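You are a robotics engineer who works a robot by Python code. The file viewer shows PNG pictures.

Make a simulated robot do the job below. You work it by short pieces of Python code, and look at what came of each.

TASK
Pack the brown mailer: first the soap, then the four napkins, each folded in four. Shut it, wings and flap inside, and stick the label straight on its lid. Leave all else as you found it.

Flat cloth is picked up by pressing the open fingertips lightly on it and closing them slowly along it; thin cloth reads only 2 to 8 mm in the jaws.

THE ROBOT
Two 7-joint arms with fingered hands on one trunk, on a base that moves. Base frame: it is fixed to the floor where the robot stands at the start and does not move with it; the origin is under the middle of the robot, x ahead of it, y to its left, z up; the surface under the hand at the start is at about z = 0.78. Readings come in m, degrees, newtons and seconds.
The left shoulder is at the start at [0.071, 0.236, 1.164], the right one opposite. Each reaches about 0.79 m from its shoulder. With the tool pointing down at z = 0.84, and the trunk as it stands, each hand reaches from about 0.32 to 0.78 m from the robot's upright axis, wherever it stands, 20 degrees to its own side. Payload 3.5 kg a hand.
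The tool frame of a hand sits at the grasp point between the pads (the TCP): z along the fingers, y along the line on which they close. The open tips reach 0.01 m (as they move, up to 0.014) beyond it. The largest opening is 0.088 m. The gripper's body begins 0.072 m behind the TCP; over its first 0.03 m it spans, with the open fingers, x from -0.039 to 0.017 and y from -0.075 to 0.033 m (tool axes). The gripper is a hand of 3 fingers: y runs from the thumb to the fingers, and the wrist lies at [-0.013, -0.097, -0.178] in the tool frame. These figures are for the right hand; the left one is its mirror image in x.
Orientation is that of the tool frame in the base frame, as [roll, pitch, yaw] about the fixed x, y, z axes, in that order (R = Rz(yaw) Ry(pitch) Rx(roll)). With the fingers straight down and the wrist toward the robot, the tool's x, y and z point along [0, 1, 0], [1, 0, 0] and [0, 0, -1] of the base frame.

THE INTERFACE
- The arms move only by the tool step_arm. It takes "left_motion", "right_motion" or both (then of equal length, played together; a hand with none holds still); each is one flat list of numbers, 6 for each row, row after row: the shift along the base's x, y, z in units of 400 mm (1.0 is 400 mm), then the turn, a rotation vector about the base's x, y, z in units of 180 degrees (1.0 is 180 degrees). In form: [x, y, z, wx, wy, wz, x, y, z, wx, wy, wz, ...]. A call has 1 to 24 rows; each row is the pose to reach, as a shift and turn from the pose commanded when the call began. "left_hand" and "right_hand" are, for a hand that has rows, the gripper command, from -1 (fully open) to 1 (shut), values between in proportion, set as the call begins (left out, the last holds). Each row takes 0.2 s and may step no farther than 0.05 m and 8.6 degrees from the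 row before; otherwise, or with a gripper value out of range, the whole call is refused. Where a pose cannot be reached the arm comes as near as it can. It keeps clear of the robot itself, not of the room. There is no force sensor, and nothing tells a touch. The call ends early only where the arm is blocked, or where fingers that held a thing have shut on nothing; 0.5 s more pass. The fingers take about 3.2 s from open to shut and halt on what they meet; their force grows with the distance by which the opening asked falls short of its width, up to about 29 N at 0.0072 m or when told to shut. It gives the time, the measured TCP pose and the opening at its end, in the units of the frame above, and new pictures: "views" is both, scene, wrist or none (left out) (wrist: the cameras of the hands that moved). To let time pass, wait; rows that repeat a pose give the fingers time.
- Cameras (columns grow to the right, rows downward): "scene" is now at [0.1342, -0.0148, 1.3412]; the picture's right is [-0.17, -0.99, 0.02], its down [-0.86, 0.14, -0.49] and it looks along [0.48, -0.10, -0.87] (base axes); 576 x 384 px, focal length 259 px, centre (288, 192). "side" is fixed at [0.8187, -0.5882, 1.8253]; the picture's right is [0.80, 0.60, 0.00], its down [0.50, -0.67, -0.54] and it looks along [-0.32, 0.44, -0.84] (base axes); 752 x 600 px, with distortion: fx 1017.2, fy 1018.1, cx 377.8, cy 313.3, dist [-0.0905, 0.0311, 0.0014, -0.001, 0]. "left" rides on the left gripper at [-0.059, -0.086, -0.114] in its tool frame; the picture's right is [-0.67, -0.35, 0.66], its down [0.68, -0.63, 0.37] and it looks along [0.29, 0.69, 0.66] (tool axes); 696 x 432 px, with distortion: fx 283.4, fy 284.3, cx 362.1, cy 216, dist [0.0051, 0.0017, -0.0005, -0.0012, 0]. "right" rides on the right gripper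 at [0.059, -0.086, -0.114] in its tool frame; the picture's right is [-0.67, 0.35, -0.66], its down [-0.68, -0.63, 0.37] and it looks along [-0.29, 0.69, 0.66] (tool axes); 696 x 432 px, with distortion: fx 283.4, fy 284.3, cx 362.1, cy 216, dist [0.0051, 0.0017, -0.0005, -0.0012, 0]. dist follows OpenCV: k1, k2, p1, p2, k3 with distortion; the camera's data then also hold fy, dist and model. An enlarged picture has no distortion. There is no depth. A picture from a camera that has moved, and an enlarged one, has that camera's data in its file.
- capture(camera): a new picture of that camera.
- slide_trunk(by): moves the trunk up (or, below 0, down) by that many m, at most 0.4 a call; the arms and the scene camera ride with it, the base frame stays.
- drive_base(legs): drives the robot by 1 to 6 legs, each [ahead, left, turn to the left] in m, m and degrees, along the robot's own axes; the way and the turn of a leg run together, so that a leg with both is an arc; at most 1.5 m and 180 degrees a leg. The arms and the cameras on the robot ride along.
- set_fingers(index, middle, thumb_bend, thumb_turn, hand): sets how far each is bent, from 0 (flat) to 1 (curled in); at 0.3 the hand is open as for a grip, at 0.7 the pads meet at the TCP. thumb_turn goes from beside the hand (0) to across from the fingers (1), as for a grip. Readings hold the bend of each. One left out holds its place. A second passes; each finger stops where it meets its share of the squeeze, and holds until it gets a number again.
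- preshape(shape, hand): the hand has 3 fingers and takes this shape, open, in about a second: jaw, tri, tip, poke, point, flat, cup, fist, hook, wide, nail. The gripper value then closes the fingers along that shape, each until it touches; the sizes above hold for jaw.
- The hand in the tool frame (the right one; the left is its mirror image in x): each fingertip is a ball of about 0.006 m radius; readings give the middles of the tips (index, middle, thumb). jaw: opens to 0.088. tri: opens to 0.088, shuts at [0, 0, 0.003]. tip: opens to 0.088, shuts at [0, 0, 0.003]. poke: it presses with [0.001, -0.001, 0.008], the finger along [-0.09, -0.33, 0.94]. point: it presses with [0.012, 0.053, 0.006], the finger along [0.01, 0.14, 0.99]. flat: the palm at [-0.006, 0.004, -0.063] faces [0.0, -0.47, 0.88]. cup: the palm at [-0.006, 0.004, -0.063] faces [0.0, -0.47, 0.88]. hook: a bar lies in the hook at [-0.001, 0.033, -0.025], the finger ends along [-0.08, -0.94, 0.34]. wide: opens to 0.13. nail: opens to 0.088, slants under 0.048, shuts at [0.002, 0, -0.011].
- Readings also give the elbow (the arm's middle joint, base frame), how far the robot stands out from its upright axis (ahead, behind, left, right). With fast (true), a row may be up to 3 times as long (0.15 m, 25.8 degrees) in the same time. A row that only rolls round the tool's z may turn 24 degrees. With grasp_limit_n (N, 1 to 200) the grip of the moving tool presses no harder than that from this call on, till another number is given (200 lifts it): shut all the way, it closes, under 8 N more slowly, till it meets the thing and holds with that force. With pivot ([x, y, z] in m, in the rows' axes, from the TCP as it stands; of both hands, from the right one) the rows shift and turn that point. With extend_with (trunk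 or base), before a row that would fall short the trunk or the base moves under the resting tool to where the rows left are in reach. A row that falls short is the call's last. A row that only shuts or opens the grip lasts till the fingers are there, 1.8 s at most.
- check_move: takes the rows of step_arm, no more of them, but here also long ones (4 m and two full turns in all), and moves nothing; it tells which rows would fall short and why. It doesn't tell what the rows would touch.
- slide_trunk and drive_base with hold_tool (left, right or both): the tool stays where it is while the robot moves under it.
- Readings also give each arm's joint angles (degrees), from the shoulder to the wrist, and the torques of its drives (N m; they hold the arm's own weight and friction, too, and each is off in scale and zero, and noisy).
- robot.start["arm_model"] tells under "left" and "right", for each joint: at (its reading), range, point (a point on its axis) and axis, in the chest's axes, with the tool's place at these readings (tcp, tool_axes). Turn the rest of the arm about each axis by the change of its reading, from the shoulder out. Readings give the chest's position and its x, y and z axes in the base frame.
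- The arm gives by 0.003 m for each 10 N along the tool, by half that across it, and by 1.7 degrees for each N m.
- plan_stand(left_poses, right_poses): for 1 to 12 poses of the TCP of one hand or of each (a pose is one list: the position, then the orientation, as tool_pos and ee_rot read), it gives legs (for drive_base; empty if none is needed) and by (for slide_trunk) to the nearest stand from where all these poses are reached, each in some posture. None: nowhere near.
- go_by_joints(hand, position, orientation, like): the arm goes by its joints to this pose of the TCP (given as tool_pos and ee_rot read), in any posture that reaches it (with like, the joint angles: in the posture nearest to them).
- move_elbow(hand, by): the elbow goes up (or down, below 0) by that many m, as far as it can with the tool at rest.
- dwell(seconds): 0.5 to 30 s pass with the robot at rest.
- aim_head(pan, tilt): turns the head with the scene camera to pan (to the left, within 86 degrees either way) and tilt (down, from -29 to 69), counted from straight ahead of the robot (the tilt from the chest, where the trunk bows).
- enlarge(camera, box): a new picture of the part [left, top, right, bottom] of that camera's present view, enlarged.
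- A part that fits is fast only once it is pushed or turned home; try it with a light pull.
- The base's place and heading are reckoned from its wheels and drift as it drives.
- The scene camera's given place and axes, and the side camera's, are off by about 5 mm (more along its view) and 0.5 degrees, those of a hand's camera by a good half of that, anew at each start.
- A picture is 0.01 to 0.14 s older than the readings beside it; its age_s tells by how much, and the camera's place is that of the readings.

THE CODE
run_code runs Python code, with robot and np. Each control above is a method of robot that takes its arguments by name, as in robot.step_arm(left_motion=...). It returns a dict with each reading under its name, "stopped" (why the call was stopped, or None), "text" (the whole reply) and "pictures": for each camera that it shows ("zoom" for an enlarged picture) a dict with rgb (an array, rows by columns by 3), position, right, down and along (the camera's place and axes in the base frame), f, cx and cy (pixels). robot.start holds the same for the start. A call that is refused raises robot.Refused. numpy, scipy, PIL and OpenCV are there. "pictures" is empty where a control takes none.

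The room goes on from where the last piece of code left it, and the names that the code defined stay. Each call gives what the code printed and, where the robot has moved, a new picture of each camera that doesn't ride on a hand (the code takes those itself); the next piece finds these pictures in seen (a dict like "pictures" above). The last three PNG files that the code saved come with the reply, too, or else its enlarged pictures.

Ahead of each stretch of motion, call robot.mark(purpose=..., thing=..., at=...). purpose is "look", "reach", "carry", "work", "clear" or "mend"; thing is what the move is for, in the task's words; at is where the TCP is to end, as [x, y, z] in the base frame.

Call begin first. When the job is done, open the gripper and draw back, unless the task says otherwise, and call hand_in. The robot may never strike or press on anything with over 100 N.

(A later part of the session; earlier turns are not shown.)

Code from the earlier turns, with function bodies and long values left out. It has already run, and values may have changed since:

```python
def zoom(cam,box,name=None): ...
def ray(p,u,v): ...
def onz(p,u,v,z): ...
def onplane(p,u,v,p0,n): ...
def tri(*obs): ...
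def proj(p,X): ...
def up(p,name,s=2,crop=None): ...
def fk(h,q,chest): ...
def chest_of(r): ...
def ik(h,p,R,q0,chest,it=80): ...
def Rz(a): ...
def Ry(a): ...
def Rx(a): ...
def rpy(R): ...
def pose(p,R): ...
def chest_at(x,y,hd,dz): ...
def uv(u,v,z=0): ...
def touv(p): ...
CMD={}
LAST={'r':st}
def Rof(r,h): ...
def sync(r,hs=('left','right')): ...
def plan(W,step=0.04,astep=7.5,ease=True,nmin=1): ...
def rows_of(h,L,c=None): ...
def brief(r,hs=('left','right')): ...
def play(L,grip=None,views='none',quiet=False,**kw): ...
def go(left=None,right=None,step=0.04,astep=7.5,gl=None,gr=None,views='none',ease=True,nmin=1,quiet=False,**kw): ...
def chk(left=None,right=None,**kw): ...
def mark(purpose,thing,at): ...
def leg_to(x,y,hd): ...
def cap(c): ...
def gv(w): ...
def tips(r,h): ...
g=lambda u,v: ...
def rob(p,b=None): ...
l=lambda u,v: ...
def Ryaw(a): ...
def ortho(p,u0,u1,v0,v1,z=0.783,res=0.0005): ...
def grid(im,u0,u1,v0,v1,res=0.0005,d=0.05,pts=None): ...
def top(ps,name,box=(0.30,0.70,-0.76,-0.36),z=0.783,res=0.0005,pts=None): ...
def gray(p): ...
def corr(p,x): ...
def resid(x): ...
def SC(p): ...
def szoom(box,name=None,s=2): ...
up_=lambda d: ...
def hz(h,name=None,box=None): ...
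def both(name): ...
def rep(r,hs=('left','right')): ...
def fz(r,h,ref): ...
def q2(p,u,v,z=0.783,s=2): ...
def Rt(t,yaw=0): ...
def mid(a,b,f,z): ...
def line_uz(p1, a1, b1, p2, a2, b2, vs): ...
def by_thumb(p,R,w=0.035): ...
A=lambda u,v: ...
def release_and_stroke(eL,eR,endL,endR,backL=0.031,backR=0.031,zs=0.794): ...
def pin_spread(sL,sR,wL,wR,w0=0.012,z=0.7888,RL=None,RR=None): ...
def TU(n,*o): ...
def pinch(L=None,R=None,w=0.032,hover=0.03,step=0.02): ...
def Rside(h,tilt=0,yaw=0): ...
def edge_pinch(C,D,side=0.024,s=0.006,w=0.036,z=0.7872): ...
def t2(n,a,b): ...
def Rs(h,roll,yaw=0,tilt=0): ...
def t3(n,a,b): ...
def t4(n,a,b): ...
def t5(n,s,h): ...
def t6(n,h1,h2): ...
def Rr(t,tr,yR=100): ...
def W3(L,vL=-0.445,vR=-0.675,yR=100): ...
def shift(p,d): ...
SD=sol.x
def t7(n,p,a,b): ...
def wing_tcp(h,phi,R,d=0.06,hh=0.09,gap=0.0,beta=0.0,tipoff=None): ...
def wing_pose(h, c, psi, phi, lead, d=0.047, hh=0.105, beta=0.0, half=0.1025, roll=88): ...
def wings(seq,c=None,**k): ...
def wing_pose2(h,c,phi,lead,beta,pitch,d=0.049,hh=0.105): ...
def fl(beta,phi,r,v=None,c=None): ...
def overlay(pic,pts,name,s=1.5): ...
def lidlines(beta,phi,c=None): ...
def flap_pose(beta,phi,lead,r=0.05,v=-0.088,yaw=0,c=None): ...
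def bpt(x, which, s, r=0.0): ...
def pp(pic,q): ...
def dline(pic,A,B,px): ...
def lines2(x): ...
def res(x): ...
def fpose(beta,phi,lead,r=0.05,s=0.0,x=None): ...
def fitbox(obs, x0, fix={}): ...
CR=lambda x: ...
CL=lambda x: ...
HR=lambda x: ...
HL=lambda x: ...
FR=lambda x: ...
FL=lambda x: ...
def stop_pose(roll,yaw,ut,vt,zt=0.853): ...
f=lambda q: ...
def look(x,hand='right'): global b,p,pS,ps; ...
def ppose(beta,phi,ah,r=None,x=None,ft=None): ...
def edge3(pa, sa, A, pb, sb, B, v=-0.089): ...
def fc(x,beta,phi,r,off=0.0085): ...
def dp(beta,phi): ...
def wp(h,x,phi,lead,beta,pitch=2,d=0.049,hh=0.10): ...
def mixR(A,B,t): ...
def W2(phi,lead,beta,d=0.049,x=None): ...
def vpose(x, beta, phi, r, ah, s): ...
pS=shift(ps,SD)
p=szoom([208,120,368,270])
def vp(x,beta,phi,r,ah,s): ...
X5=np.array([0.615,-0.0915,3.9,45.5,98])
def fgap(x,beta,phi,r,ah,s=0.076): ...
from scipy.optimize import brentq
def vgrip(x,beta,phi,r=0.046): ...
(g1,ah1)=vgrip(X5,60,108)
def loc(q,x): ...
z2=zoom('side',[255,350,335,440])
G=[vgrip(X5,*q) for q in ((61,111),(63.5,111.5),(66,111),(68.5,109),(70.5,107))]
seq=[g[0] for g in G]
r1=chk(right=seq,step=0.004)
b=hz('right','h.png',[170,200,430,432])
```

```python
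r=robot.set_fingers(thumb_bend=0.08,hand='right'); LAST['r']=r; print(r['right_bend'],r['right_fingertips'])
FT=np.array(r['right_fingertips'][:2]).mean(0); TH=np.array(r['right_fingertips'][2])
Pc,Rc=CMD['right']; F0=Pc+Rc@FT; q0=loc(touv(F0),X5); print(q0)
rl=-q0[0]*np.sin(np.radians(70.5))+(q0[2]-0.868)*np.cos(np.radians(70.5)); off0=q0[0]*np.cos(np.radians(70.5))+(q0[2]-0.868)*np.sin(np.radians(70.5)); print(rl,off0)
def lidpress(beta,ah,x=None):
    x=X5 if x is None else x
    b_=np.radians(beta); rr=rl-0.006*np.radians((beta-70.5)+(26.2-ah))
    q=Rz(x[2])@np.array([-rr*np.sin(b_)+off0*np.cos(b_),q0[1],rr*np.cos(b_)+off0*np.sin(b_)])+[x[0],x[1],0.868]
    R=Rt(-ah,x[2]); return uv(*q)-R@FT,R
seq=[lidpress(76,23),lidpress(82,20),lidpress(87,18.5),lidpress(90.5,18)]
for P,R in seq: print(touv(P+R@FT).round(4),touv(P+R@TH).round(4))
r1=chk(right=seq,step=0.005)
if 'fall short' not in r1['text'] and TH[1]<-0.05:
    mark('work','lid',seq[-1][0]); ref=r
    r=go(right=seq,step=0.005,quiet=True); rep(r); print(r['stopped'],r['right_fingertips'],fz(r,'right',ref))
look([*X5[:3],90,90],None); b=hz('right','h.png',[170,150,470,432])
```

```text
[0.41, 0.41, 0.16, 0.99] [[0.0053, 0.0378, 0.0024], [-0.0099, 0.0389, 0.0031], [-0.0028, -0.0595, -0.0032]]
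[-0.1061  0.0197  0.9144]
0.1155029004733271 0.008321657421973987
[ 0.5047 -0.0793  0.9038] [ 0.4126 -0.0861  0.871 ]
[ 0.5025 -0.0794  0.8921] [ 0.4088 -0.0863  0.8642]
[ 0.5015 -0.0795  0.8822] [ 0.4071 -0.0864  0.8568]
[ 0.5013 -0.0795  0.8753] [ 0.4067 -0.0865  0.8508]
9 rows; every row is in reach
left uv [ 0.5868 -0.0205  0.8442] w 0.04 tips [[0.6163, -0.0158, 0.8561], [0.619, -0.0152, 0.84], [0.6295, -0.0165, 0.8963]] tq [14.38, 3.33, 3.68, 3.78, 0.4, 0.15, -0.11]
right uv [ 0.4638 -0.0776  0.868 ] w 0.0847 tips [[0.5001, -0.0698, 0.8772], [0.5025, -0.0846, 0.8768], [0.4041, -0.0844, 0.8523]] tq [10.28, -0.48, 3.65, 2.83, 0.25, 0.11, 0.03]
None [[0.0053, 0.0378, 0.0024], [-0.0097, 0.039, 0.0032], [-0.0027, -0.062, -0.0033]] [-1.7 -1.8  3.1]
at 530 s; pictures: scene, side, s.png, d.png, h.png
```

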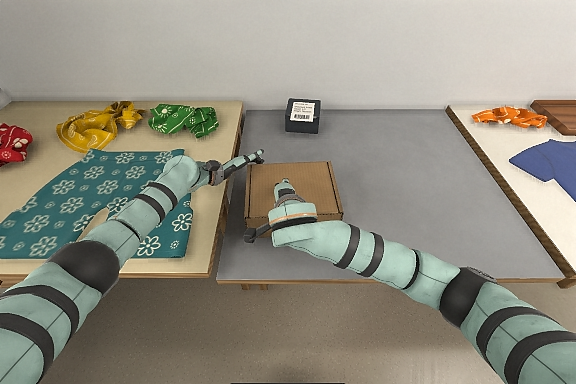

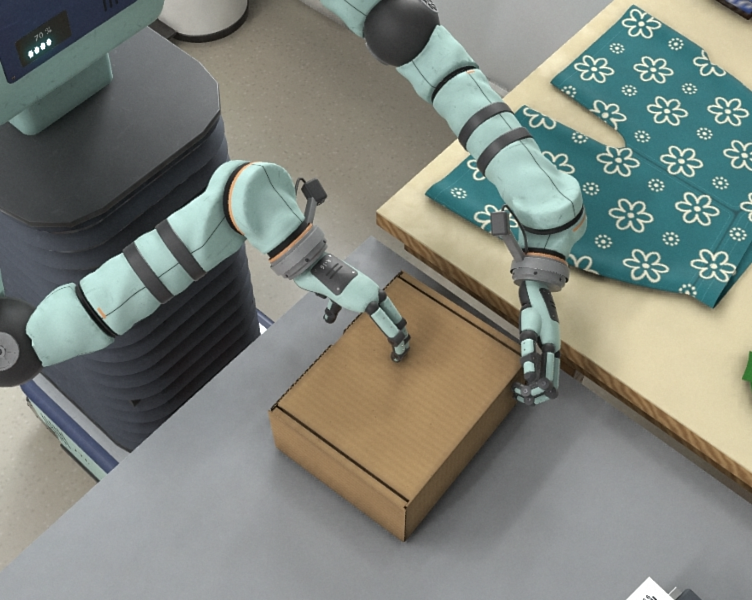

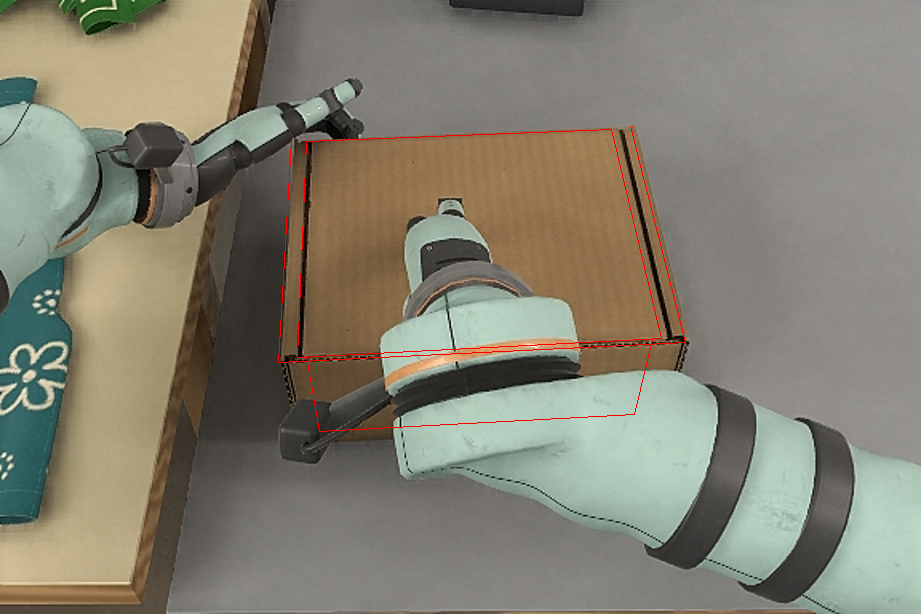

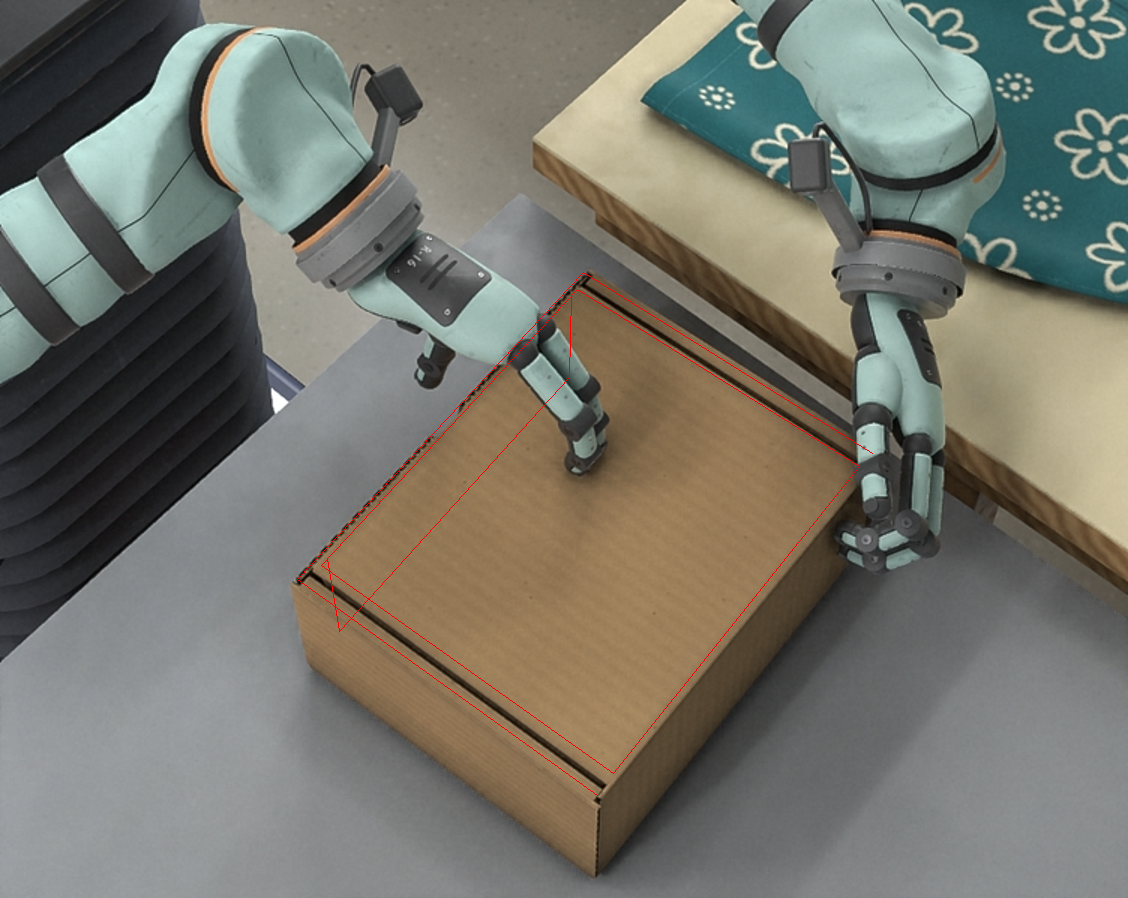

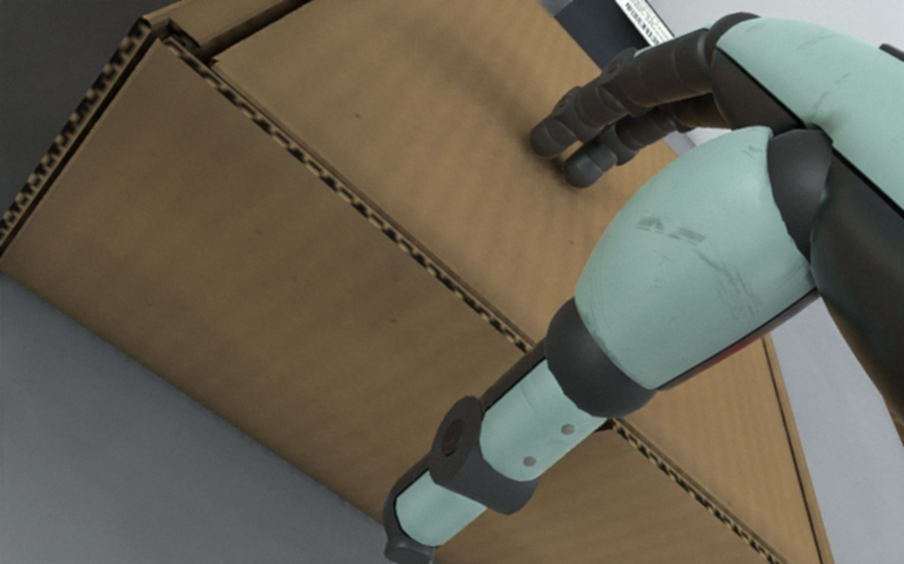

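```python
Pc,Rc=CMD['right']; PL,RL=CMD['left']
ref=LAST['r']
d=uv(-0.056,0.004,0)
r1=chk(left=[(PL,RL),(PL+d,RL)],right=[(Pc-up_(0.002),Rc),(Pc-up_(0.002)+d,Rc)],step=0.012)
if 'fall short' not in r1['text']:
    mark('work','lid',Pc-up_(0.002))
    r=go(right=[(Pc-up_(0.002),Rc)],nmin=2,quiet=True); rep(r,['right']); print(r['stopped'],r['right_fingertips'],fz(r,'right',ref))
    mark('mend','mailer',Pc-up_(0.002)+d)
    r=go(left=[(PL+d+uv(0.002,0,0),RL)],right=[(Pc-up_(0.002)+d,Rc)],step=0.012,quiet=True); rep(r); print(r['stopped'])
X6=np.array([0.559,-0.0885,3.9,90,90])
look(X6,None); b=hz('right','h.png',[170,100,500,432])
```

```text
7 rows; ['every row is in reach']
right uv [ 0.4635 -0.0778  0.8665] w 0.085 tips [[0.4998, -0.0699, 0.8757], [0.5023, -0.0848, 0.8753], [0.4038, -0.0847, 0.8508]] tq [9.56, 0.59, 3.48, 2.99, 0.12, 0.05, 0.03]
None [[0.0053, 0.0378, 0.0024], [-0.0097, 0.039, 0.0032], [-0.0027, -0.062, -0.0033]] [ 2.7  3.  -0.8]
left uv [ 0.5326 -0.0161  0.844 ] w 0.0397 tips [[0.5605, -0.0116, 0.8578], [0.5648, -0.0108, 0.8398], [0.5754, -0.012, 0.896]] tq [12.99, 3.08, 5.02, 4.02, 0.52, -0.04, -0.11]
right uv [ 0.4079 -0.0737  0.8655] w 0.0853 tips [[0.4442, -0.0659, 0.8747], [0.4456, -0.0812, 0.8742], [0.3479, -0.0824, 0.8511]] tq [9.74, -1.33, 3.51, 3.66, -0.14, 0.02, 0.04]
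None
at 532 s; pictures: scene, side, s.png, d.png, h.png
```

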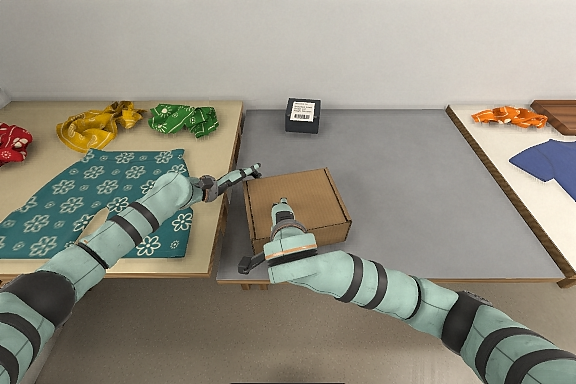

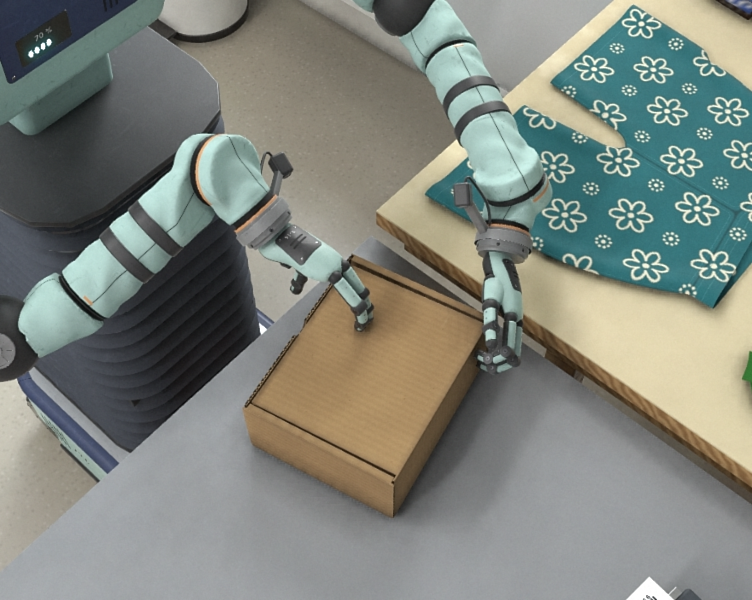

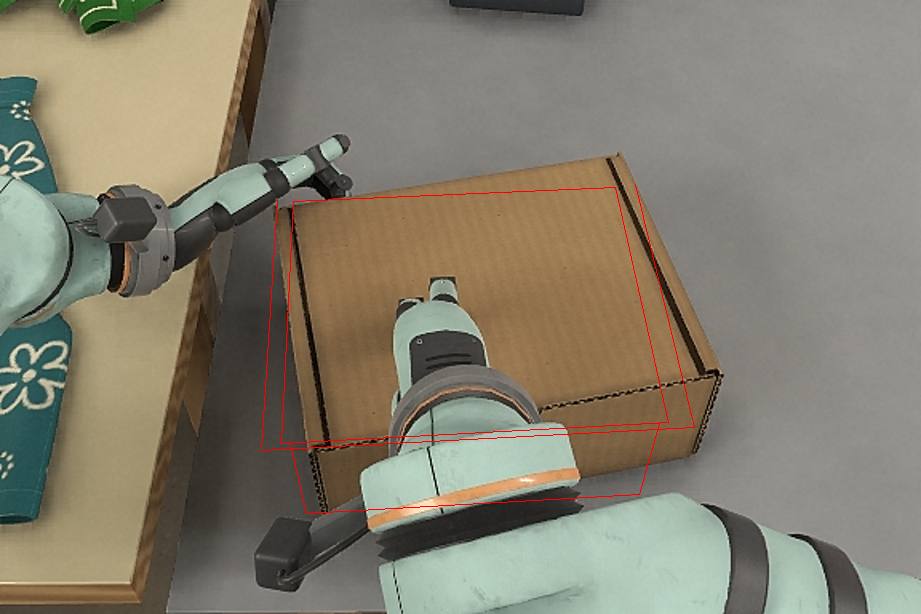

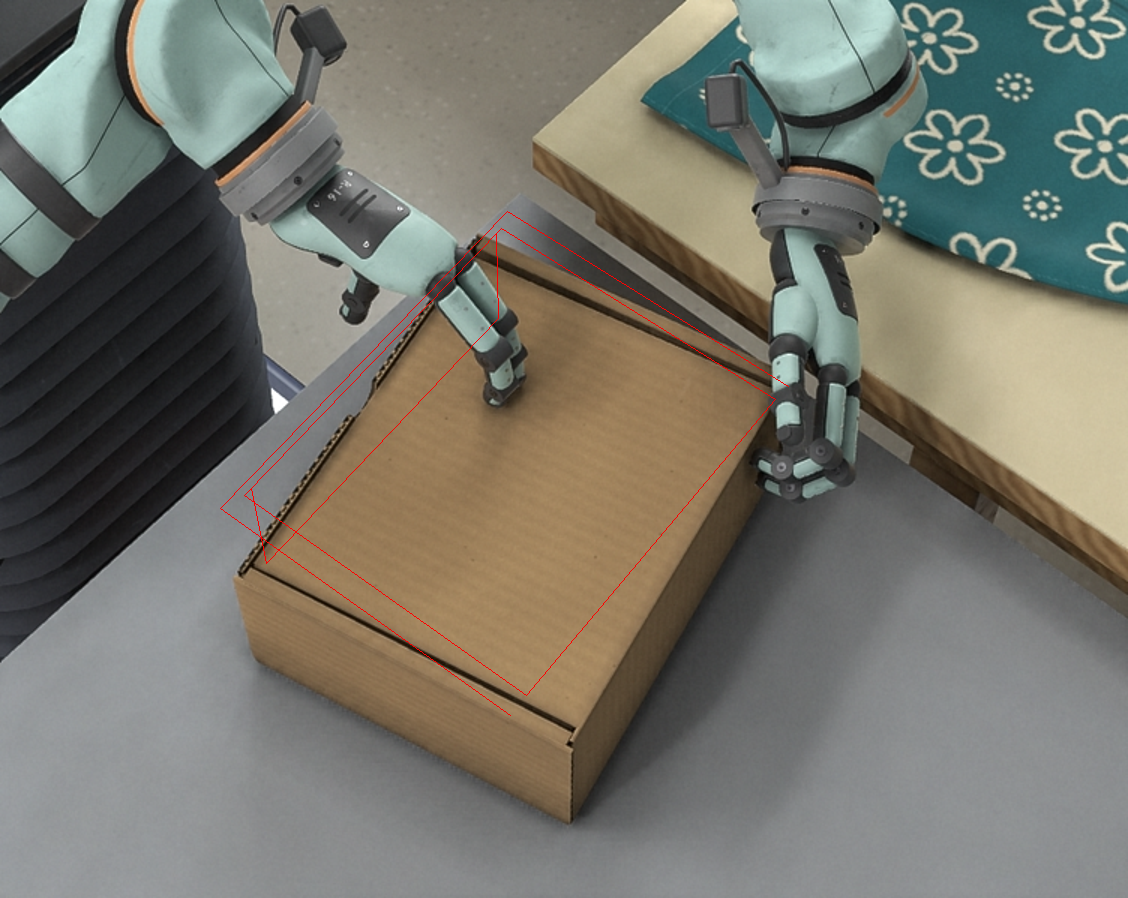

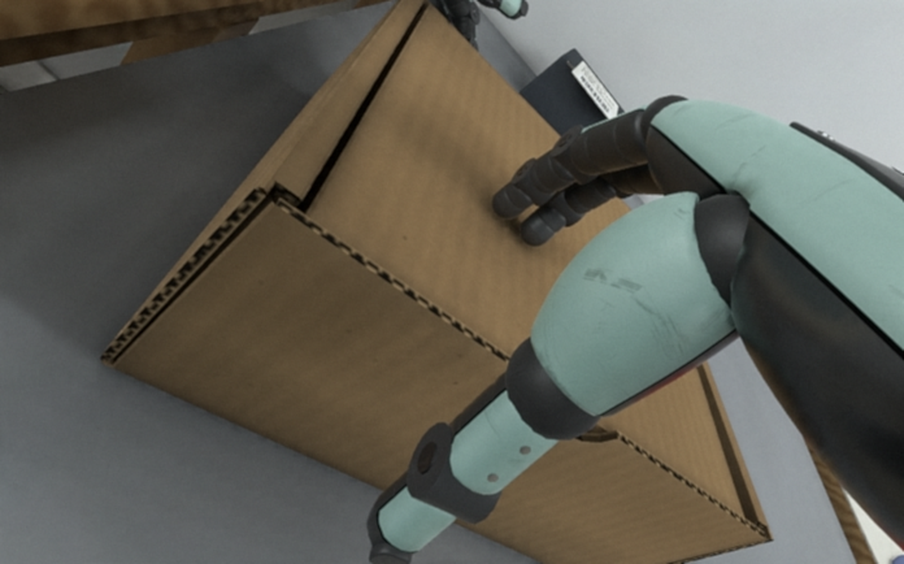

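```python
Pc,Rc=CMD['right']; PL,RL=CMD['left']
RW=[(Pc+up_(0.035),Rc),(uv(0.46,-0.11,0.955),Rt(-32,-3)),(uv(0.535,-0.19,0.97),Rt(-46,-6))]
LW=[(PL+uv(0.008,0.03,0.012),RL),(PL+uv(-0.005,0.09,0.06),RL),(uv(0.43,0.11,0.97),Rs('left',48,-12))]
r=chk(left=LW,right=RW,step=0.03)
if 'fall short' not in r['text']:
    mark('clear','lid',RW[-1][0])
    r=go(left=LW,right=RW,step=0.03,quiet=True); rep(r); brief(r); print(r['stopped'])
ps=zoom('side',[200,200,540,540]); pS=shift(ps,SD); up(ps,'d.png',1.4)
p=szoom([218,85,368,265],'s.png',1.8)
b=hz('right','h.png',[200,100,500,380])
```

```text
10 rows; ['every row is in reach']
left uv [0.4296 0.1088 0.9702] w 0.0397 tips [[0.4568, 0.1088, 0.9858], [0.462, 0.1135, 0.9687], [0.4697, 0.0989, 1.0235]] tq [8.83, 7.28, 6.42, 1.09, 0.25, 0.37, -0.08]
right uv [ 0.5349 -0.1876  0.9713] w 0.0864 tips [[0.5635, -0.1851, 0.9966], [0.5625, -0.2004, 0.9964], [0.487, -0.1869, 0.929]] tq [12.2, 2.0, 5.14, 3.09, -0.5, -0.07, 0.07]
left [0.4374, 0.0709, 0.9702] [-179.5, 48.4, 73.0] w 0.0397 q [38.0, 74.5, -34.3, 108.8, 116.8, -42.1, 38.6] elb [0.155, 0.406, 1.093]
right [0.5165, -0.2335, 0.9713] [134.5, 0.0, 79.4] w 0.0864 q [53.1, 35.5, -54.8, 109.5, 6.7, -95.9, 107.5] elb [0.19, -0.465, 0.994]
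None
at 535 s; pictures: scene, side, d.png, s.png, h.png
```

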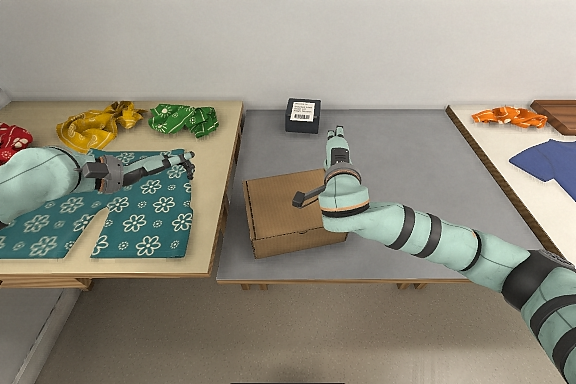

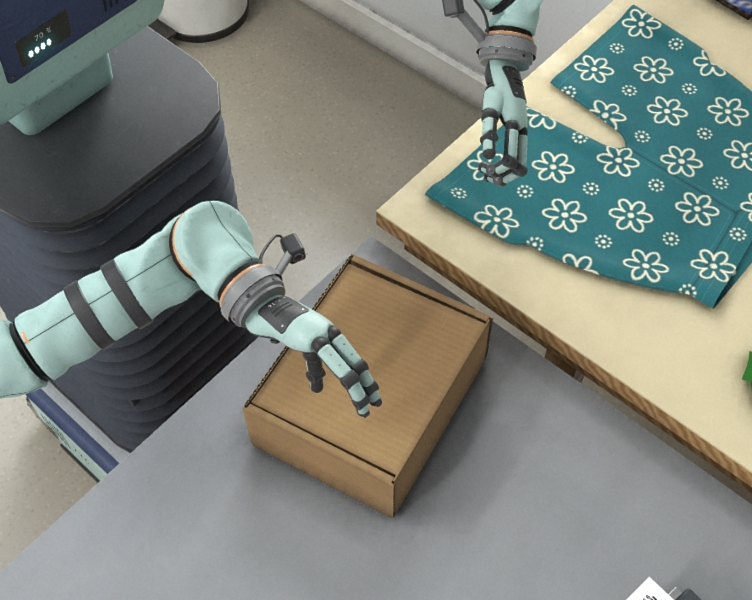

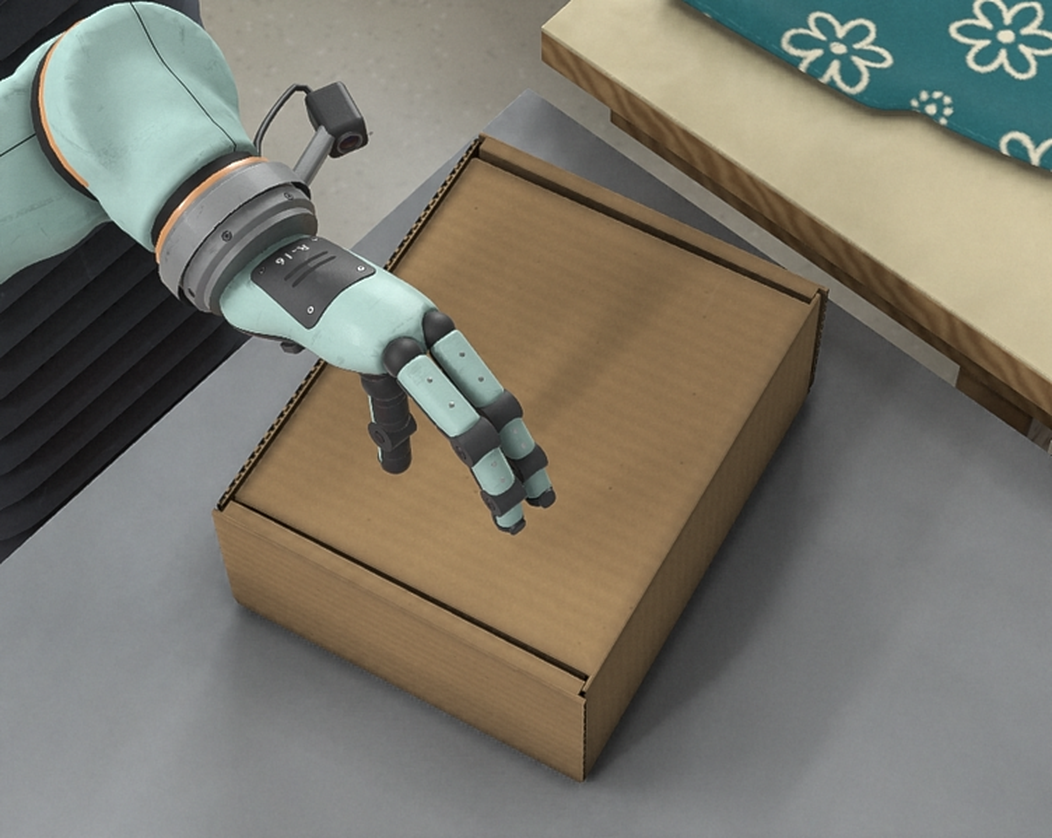

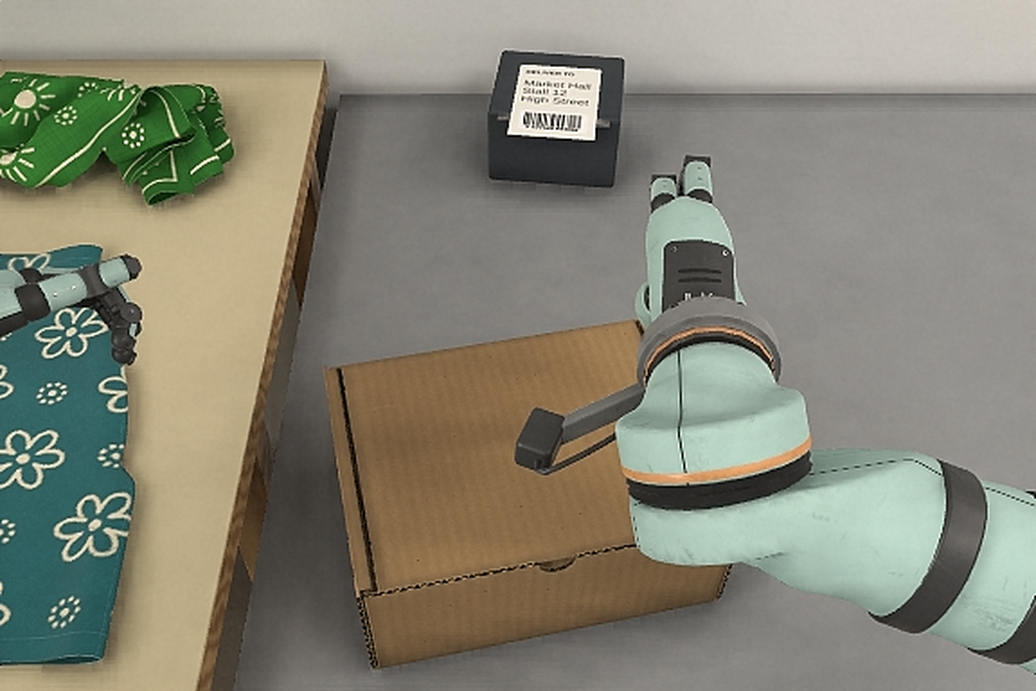

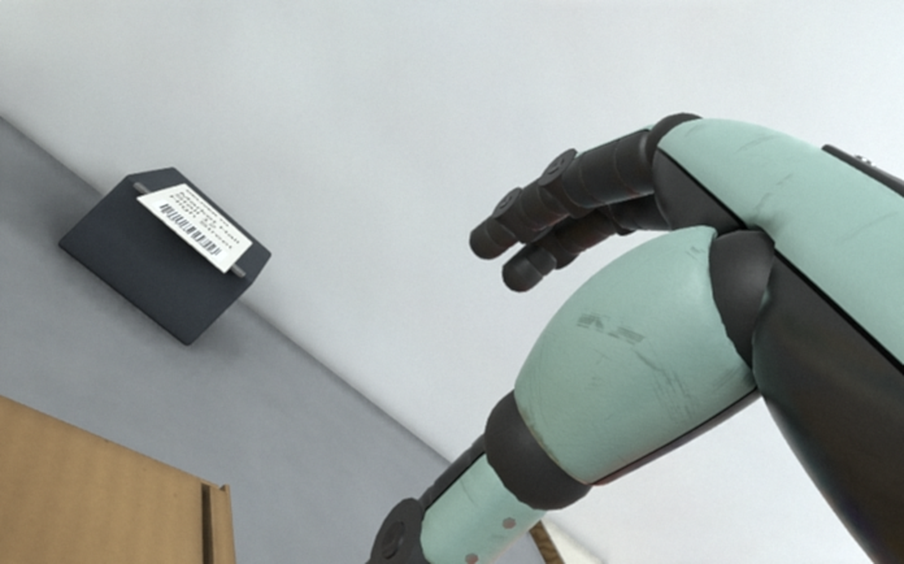

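```python
pl=szoom([273,93,333,137],'s.png',1.6)
bl=hz('right','h.png',[212,148,302,220])
al=cap('left'); 
q=np.array(proj(al,uv(0.88,-0.145,0.85))).ravel()[:2]; print(q)
al=zoom('left',[int(q[0]-45),int(q[1]-32),int(q[0]+45),int(q[1]+32)]); up(al,'d.png',1.3)
print(pl['rgb'].shape,bl['rgb'].shape,al['rgb'].shape)
```

```text
[347.235 113.858]
(384, 576, 3) (434, 696, 3) (434, 696, 3)
at 535 s; pictures: s.png, h.png, d.png
```

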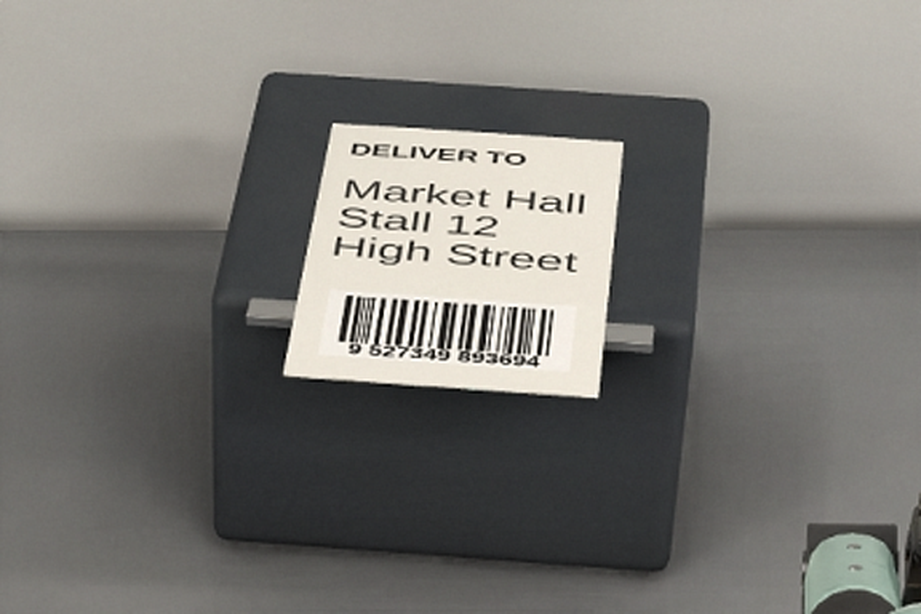

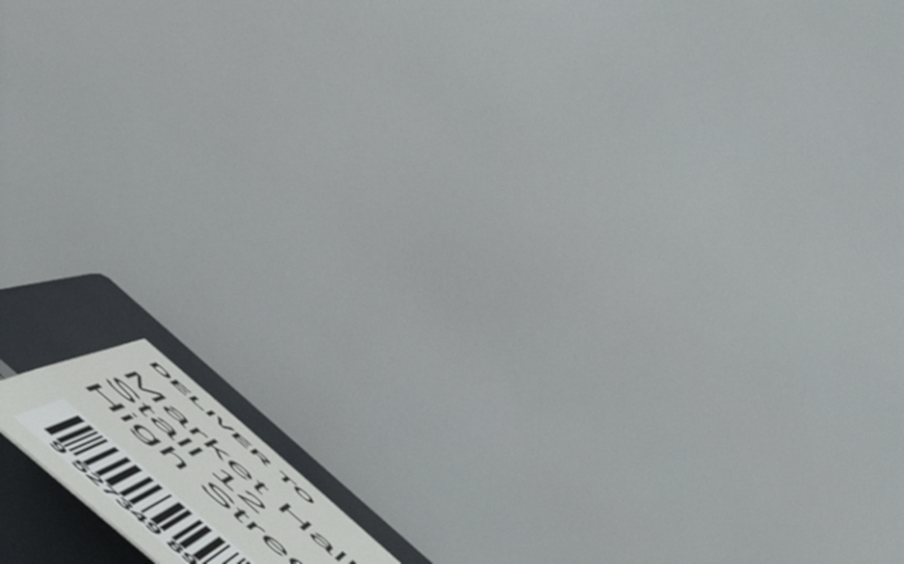

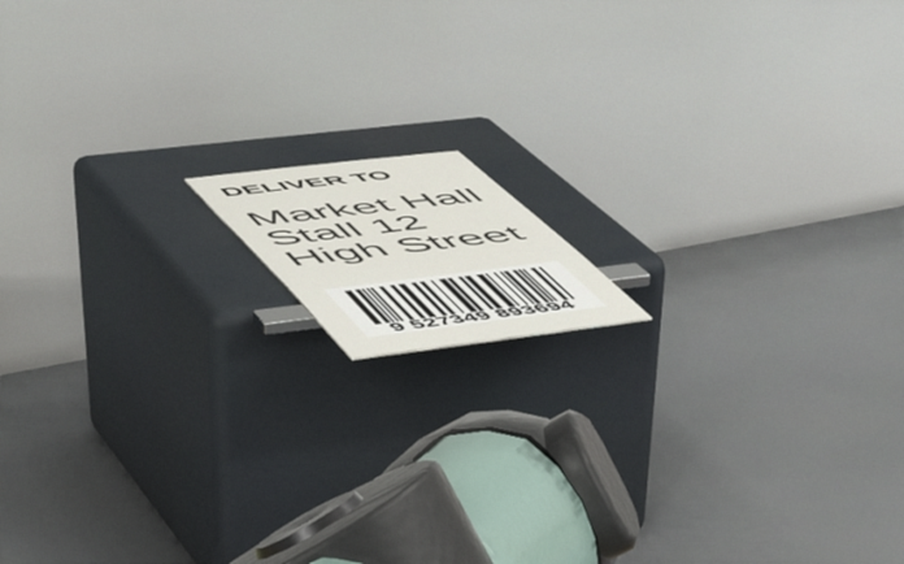

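```python
S_=1.6;A_=1.3
LNL=TU('NL',(pl,283/S_,376/S_),(al,354/A_,360/A_))
LNR=TU('NR',(pl,598/S_,398/S_),(al,652/A_,318/A_))
LFL=TU('FL',(pl,333/S_,124/S_),(al,185/A_,179/A_),(bl,145/A_,339/A_))
LFR=TU('FR',(pl,623/S_,142/S_),(al,458/A_,151/A_))
eL=TU('barL top front',(pl,246/S_,311/S_),(al,265/A_,321/A_)); eR=TU('barR top front',(pl,653/S_,339/S_),(al,650/A_,275/A_))
TU('barL bottom',(pl,246/S_,324/S_),(al,266/A_,334/A_)); TU('barL back',(pl,249/S_,297/S_),(al,254/A_,311/A_))
TU('housing FL top',(pl,213/S_,296/S_),(al,219/A_,322/A_)); TU('housing back L',(pl,266/S_,74/S_),(al,79/A_,158/A_))
dl=(LFL+LFR-LNL-LNR)/2; print('len',np.linalg.norm(dl),'yaw',np.degrees(np.arctan2(dl[1],dl[0])),'w',np.linalg.norm(LNL-LNR),np.degrees(np.arctan2(*(LNL-LNR)[[0,1]])))
from scipy.spatial.transform import Rotation as Rot
def pose6(P,R): return [float(x) for x in P]+[float(x) for x in Rot.from_matrix(R).as_euler('xyz',degrees=True)]
N=(LNL+LNR)/2
for ah in (45,52,60):
    q=robot.plan_stand(right_poses=[pose6(uv(N[0]+0.014,N[1],N[2]),Rt(-ah,-6))]); print(ah,q['text'].split('\n')[0])
```

```text
NL [ 0.8461 -0.0988  0.8526] [0.0006, 0.0006]
NR [ 0.8363 -0.1745  0.8538] [0.0008, 0.0008]
FL [ 0.9602 -0.1117  0.8536] [0.001, 0.001, 0.0008]
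FR [ 0.9507 -0.1879  0.8546] [0.0007, 0.0007]
barL top front [ 0.8728 -0.0898  0.8533] [0.0005, 0.0005]
barR top front [ 0.8602 -0.1895  0.8539] [0.0001, 0.0001]
barL bottom [ 0.8722 -0.0897  0.8502] [0.0007, 0.0007]
barL back [ 0.8798 -0.0905  0.8529] [0.0006, 0.0006]
housing FL top [ 0.881  -0.0817  0.8517] [0.0001, 0.0001]
housing back L [ 0.9879 -0.0947  0.8524] [0.0009, 0.0009]
len 0.11505339206706565 yaw -6.589639481496468 w 0.07635765999247954 7.392383835711125
45 legs: [[0.15, 0.0, 0.0]]
52 legs: [[0.15, 0.0, 0.0]]
60 legs: [[0.15, 0.0, 0.0]]
at 535 s; pictures: scene, side
```

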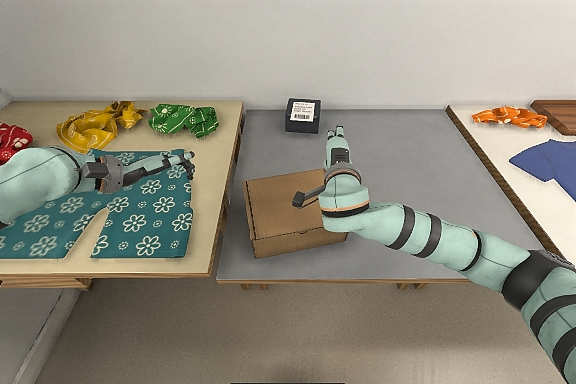

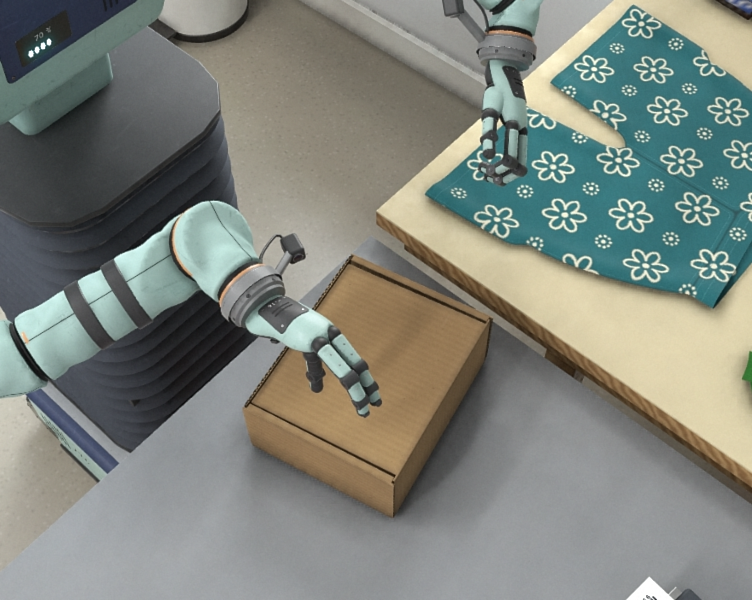

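```python
sd=cap('side')
for nm,q in (('bin',(205,42)),('bin2',(245,15)),('wall foot',(400,45)),('wall foot2',(500,110)),('base corner',(268,322))):
    print(nm,touv(onz(sd,q[0],q[1],0.0 if 'base' not in nm else 0.15)).round(3))
B={n:q2(p,x,y,0.869,1.8).round(4) for n,(x,y) in dict(BL=(325,368),FL=(357,597),F2=(636,546),B2=(640,320)).items()}
print(B, np.degrees(np.arctan2(B['F2'][0]-B['FL'][0],B['FL'][1]-B['F2'][1])), np.degrees(np.arctan2(B['B2'][0]-B['BL'][0],B['BL'][1]-B['B2'][1])))
print(LAST['r']['text'].split('stands out')[1][:40])
```

```text
bin [-0.816  0.704  0.   ]
bin2 [-0.813  0.847 -0.   ]
wall foot [-0.426  1.032  0.   ]
wall foot2 [-0.088  1.02  -0.   ]
base corner [-0.     0.141  0.15 ]
{'BL': array([0.5454, 0.0252, 0.869 ]), 'FL': array([ 0.3707, -0.0129,  0.869 ]), 'F2': array([ 0.4052, -0.1712,  0.869 ]), 'B2': array([ 0.5935, -0.1907,  0.869 ])} 12.294823433803007 12.559713094014912
: [0.63, 0.25, 0.58, 0.42]
chest positio
at 535 s; pictures: none, as the robot has not moved
```

```python
mark('reach','label',uv(0.685,-0.118,0.97))
r=robot.drive_base(legs=[[0.15,0.07,0]]); sync(r); print(r['stopped'],r['robot x, y, heading']); rep(r); brief(r)
def lab_pose(ah,depth=0.021,back=0.0,N=N,yaw=-6.8):
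    R=Rt(-ah,yaw); C=uv(*(np.array(N)+Rz(yaw)@np.array([depth,0,0])))
    return C-R@np.array([0,-0.0005,0.003+back]),R
for ah in (45,50):
    chk(right=[lab_pose(ah,back=0.07),lab_pose(ah,back=0.03),lab_pose(ah)],step=0.03)
s0=cap('scene'); q=np.array(proj(s0,uv(0.89,-0.14,0.85))).ravel()[:2]; print(q)
pl=szoom([int(q[0]-42),int(q[1]-28),int(q[0]+42),int(q[1]+28)],'s.png',1.6)
b0=cap('right'); q=np.array(proj(b0,uv(0.89,-0.14,0.85))).ravel()[:2]; print(q)
bl=hz('right','h.png',[int(q[0]-70),int(q[1]-60),int(q[0]+70),int(q[1]+60)])
a0=cap('left'); q=np.array(proj(a0,uv(0.89,-0.14,0.85))).ravel()[:2]; print(q)
al=hz('left','d.png',[int(q[0]-56),int(q[1]-35),int(q[0]+56),int(q[1]+35)])
```

```text
None [0.0852, -0.0268, -5.0]
left uv [0.5788 0.1773 0.9698] w 0.0397 tips [[0.6061, 0.1773, 0.9854], [0.6113, 0.182, 0.9683], [0.619, 0.1674, 1.0231]] tq [8.77, 8.2, 7.05, 1.92, 0.15, 0.54, -0.05]
right uv [ 0.6834 -0.1187  0.9713] w 0.0864 tips [[0.712, -0.1162, 0.9966], [0.711, -0.1316, 0.9964], [0.6356, -0.1179, 0.929]] tq [11.57, 2.87, 5.28, 3.41, -0.55, -0.09, 0.07]
left [0.5921, 0.1262, 0.9698] [-179.5, 48.4, 72.9] w 0.0397 q [37.9, 74.5, -34.4, 108.8, 116.8, -42.0, 38.6] elb [0.31, 0.462, 1.093]
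right [0.6705, -0.1778, 0.9713] [134.5, 0.0, 79.3] w 0.0864 q [53.1, 35.5, -54.8, 109.6, 6.8, -96.0, 107.5] elb [0.343, -0.409, 0.994]
9 rows; every row is in reach
9 rows; every row is in reach
[326.2149 137.3125]
[249.9487 278.9094]
[410.147  134.3507]
at 537 s; pictures: scene, side, s.png, h.png, d.png
```

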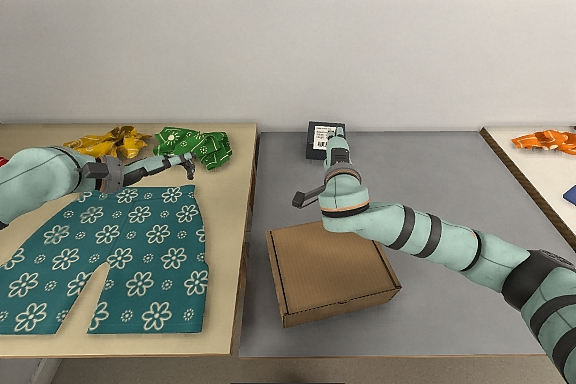

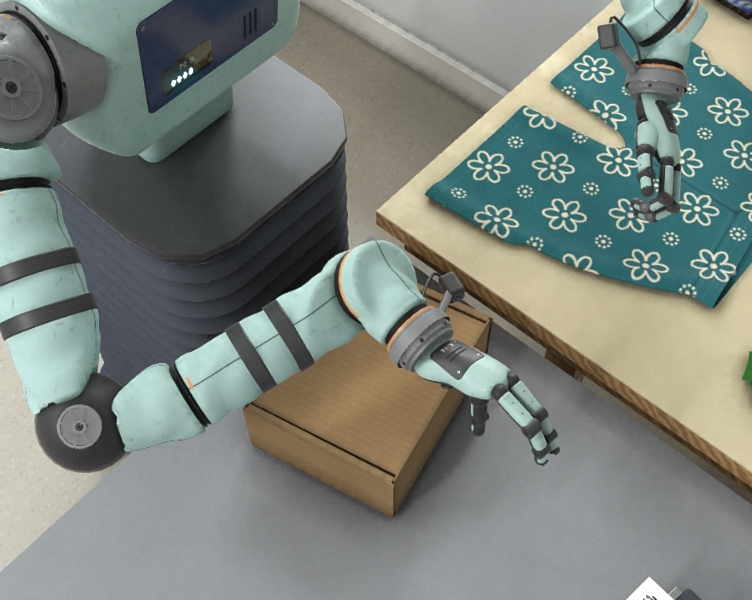

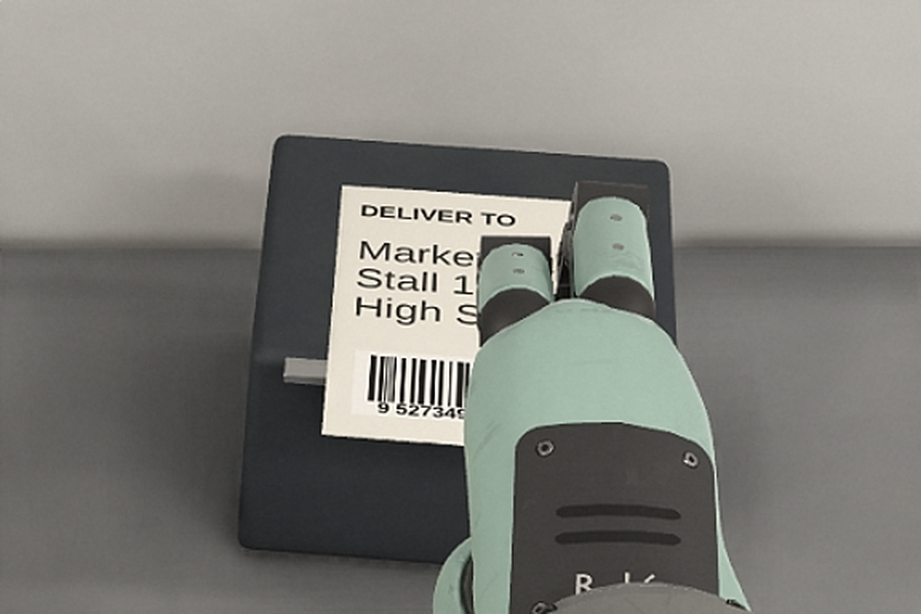

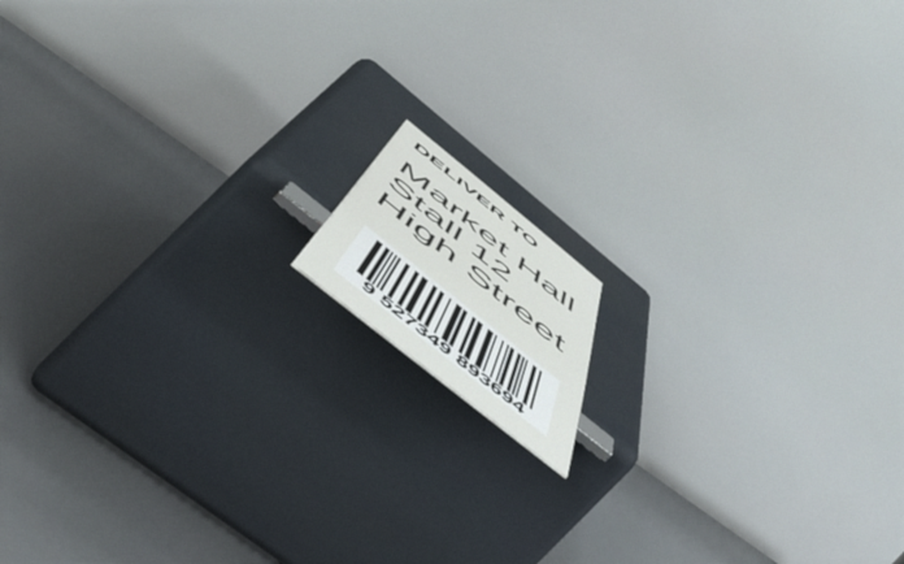

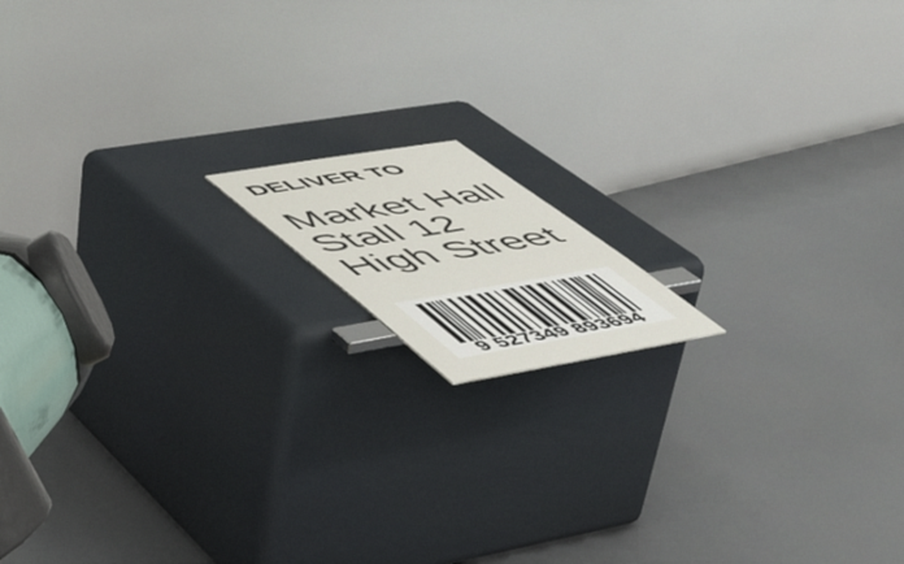

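```python
LNL=TU('NL',(pl,322/S_,435/S_),(al,454/A_,384/A_),(bl,292/A_,265/A_))
LNR=TU('NR',(al,726/A_,331/A_),(bl,566/A_,477/A_))
LFL=TU('FL',(pl,342/S_,185/S_),(al,206/A_,176/A_),(bl,407/A_,120/A_))
LFR=TU('FR',(al,456/A_,140/A_),(bl,602/A_,283/A_))
TU('NL2',(al,454/A_,384/A_),(bl,292/A_,265/A_))
eL=TU('barL',(pl,284/S_,374/S_),(al,350/A_,344/A_),(bl,276/A_,195/A_))
dl=(LFL+LFR-LNL-LNR)/2; print('len',np.linalg.norm(dl),'yaw',np.degrees(np.arctan2(dl[1],dl[0])),'w',np.linalg.norm(LNL-LNR),np.degrees(np.arctan2(*(LNL-LNR)[[0,1]])))
N=(LNL+LNR)/2; print(N)
```

```text
NL [ 0.8421 -0.0986  0.854 ] [0.0003, 0.0011, 0.0014]
NR [ 0.8334 -0.1751  0.8543] [0.0014, 0.0014]
FL [ 0.9569 -0.1121  0.855 ] [0.0001, 0.0011, 0.0011]
FR [ 0.9487 -0.189   0.855 ] [0.0012, 0.0012]
NL2 [ 0.8415 -0.0981  0.8543] [0.0012, 0.0012]
barL [ 0.8686 -0.0896  0.8533] [0.0007, 0.0014, 0.002]
len 0.11586990310926444 yaw -6.771032325310708 w 0.07703358908673211 6.530384441918927
[ 0.8377 -0.1368  0.8541]
at 537 s; pictures: none, as the robot has not moved
```

```python
N=np.array([0.838,-0.137,0.8543])
W=[lab_pose(47,back=0.075,N=N,yaw=-6.7),lab_pose(47,back=0.035,N=N,yaw=-6.7)]
mark('reach','label',W[-1][0])
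r=go(right=W,step=0.025,gr=gv(0.042),nmin=10,quiet=True,grasp_limit_n=8); rep(r,['right']); brief(r,['right']); print(r['stopped'],r['right_fingertips'])
E=touv(r['right_elbow']); Wr=touv(np.array(r['right_tool_pos'])+Rof(r,'right')@np.array([-0.013,-0.097,-0.178])); print('elbow',E,'wrist',Wr,'slope',(E[2]-Wr[2])/(Wr[0]-E[0]))
ps=zoom('side',[250,250,700,600]); up(ps,'d.png',1.3)
b=hz('right','h.png',[230,150,470,380])
a0=cap('left'); q=np.array(proj(a0,uv(0.83,-0.14,0.86))).ravel()[:2]
al=hz('left','s.png',[int(q[0]-80),int(q[1]-50),int(q[0]+80),int(q[1]+50)])
```

```text
right uv [ 0.8312 -0.1367  0.8802] w 0.0423 tips [[0.852, -0.134, 0.8978], [0.8508, -0.1479, 0.8972], [0.8139, -0.1352, 0.8576]] tq [15.88, 2.44, 4.15, 2.04, -0.37, -0.1, 0.05]
right [0.8161, -0.2086, 0.8802] [133.1, 0.1, 78.5] w 0.0423 q [65.5, 23.6, -66.5, 56.2, -13.0, -59.2, 120.6] elb [0.391, -0.335, 1.02]
None [[0.005, 0.0268, 0.0029], [-0.009, 0.0266, 0.0035], [-0.0005, -0.0284, 0.0028]]
elbow [ 0.4187 -0.2996  1.02  ] wrist [ 0.6347 -0.1273  0.931 ] slope 0.41190940949703314
at 540 s; pictures: scene, side, d.png, h.png, s.png
```

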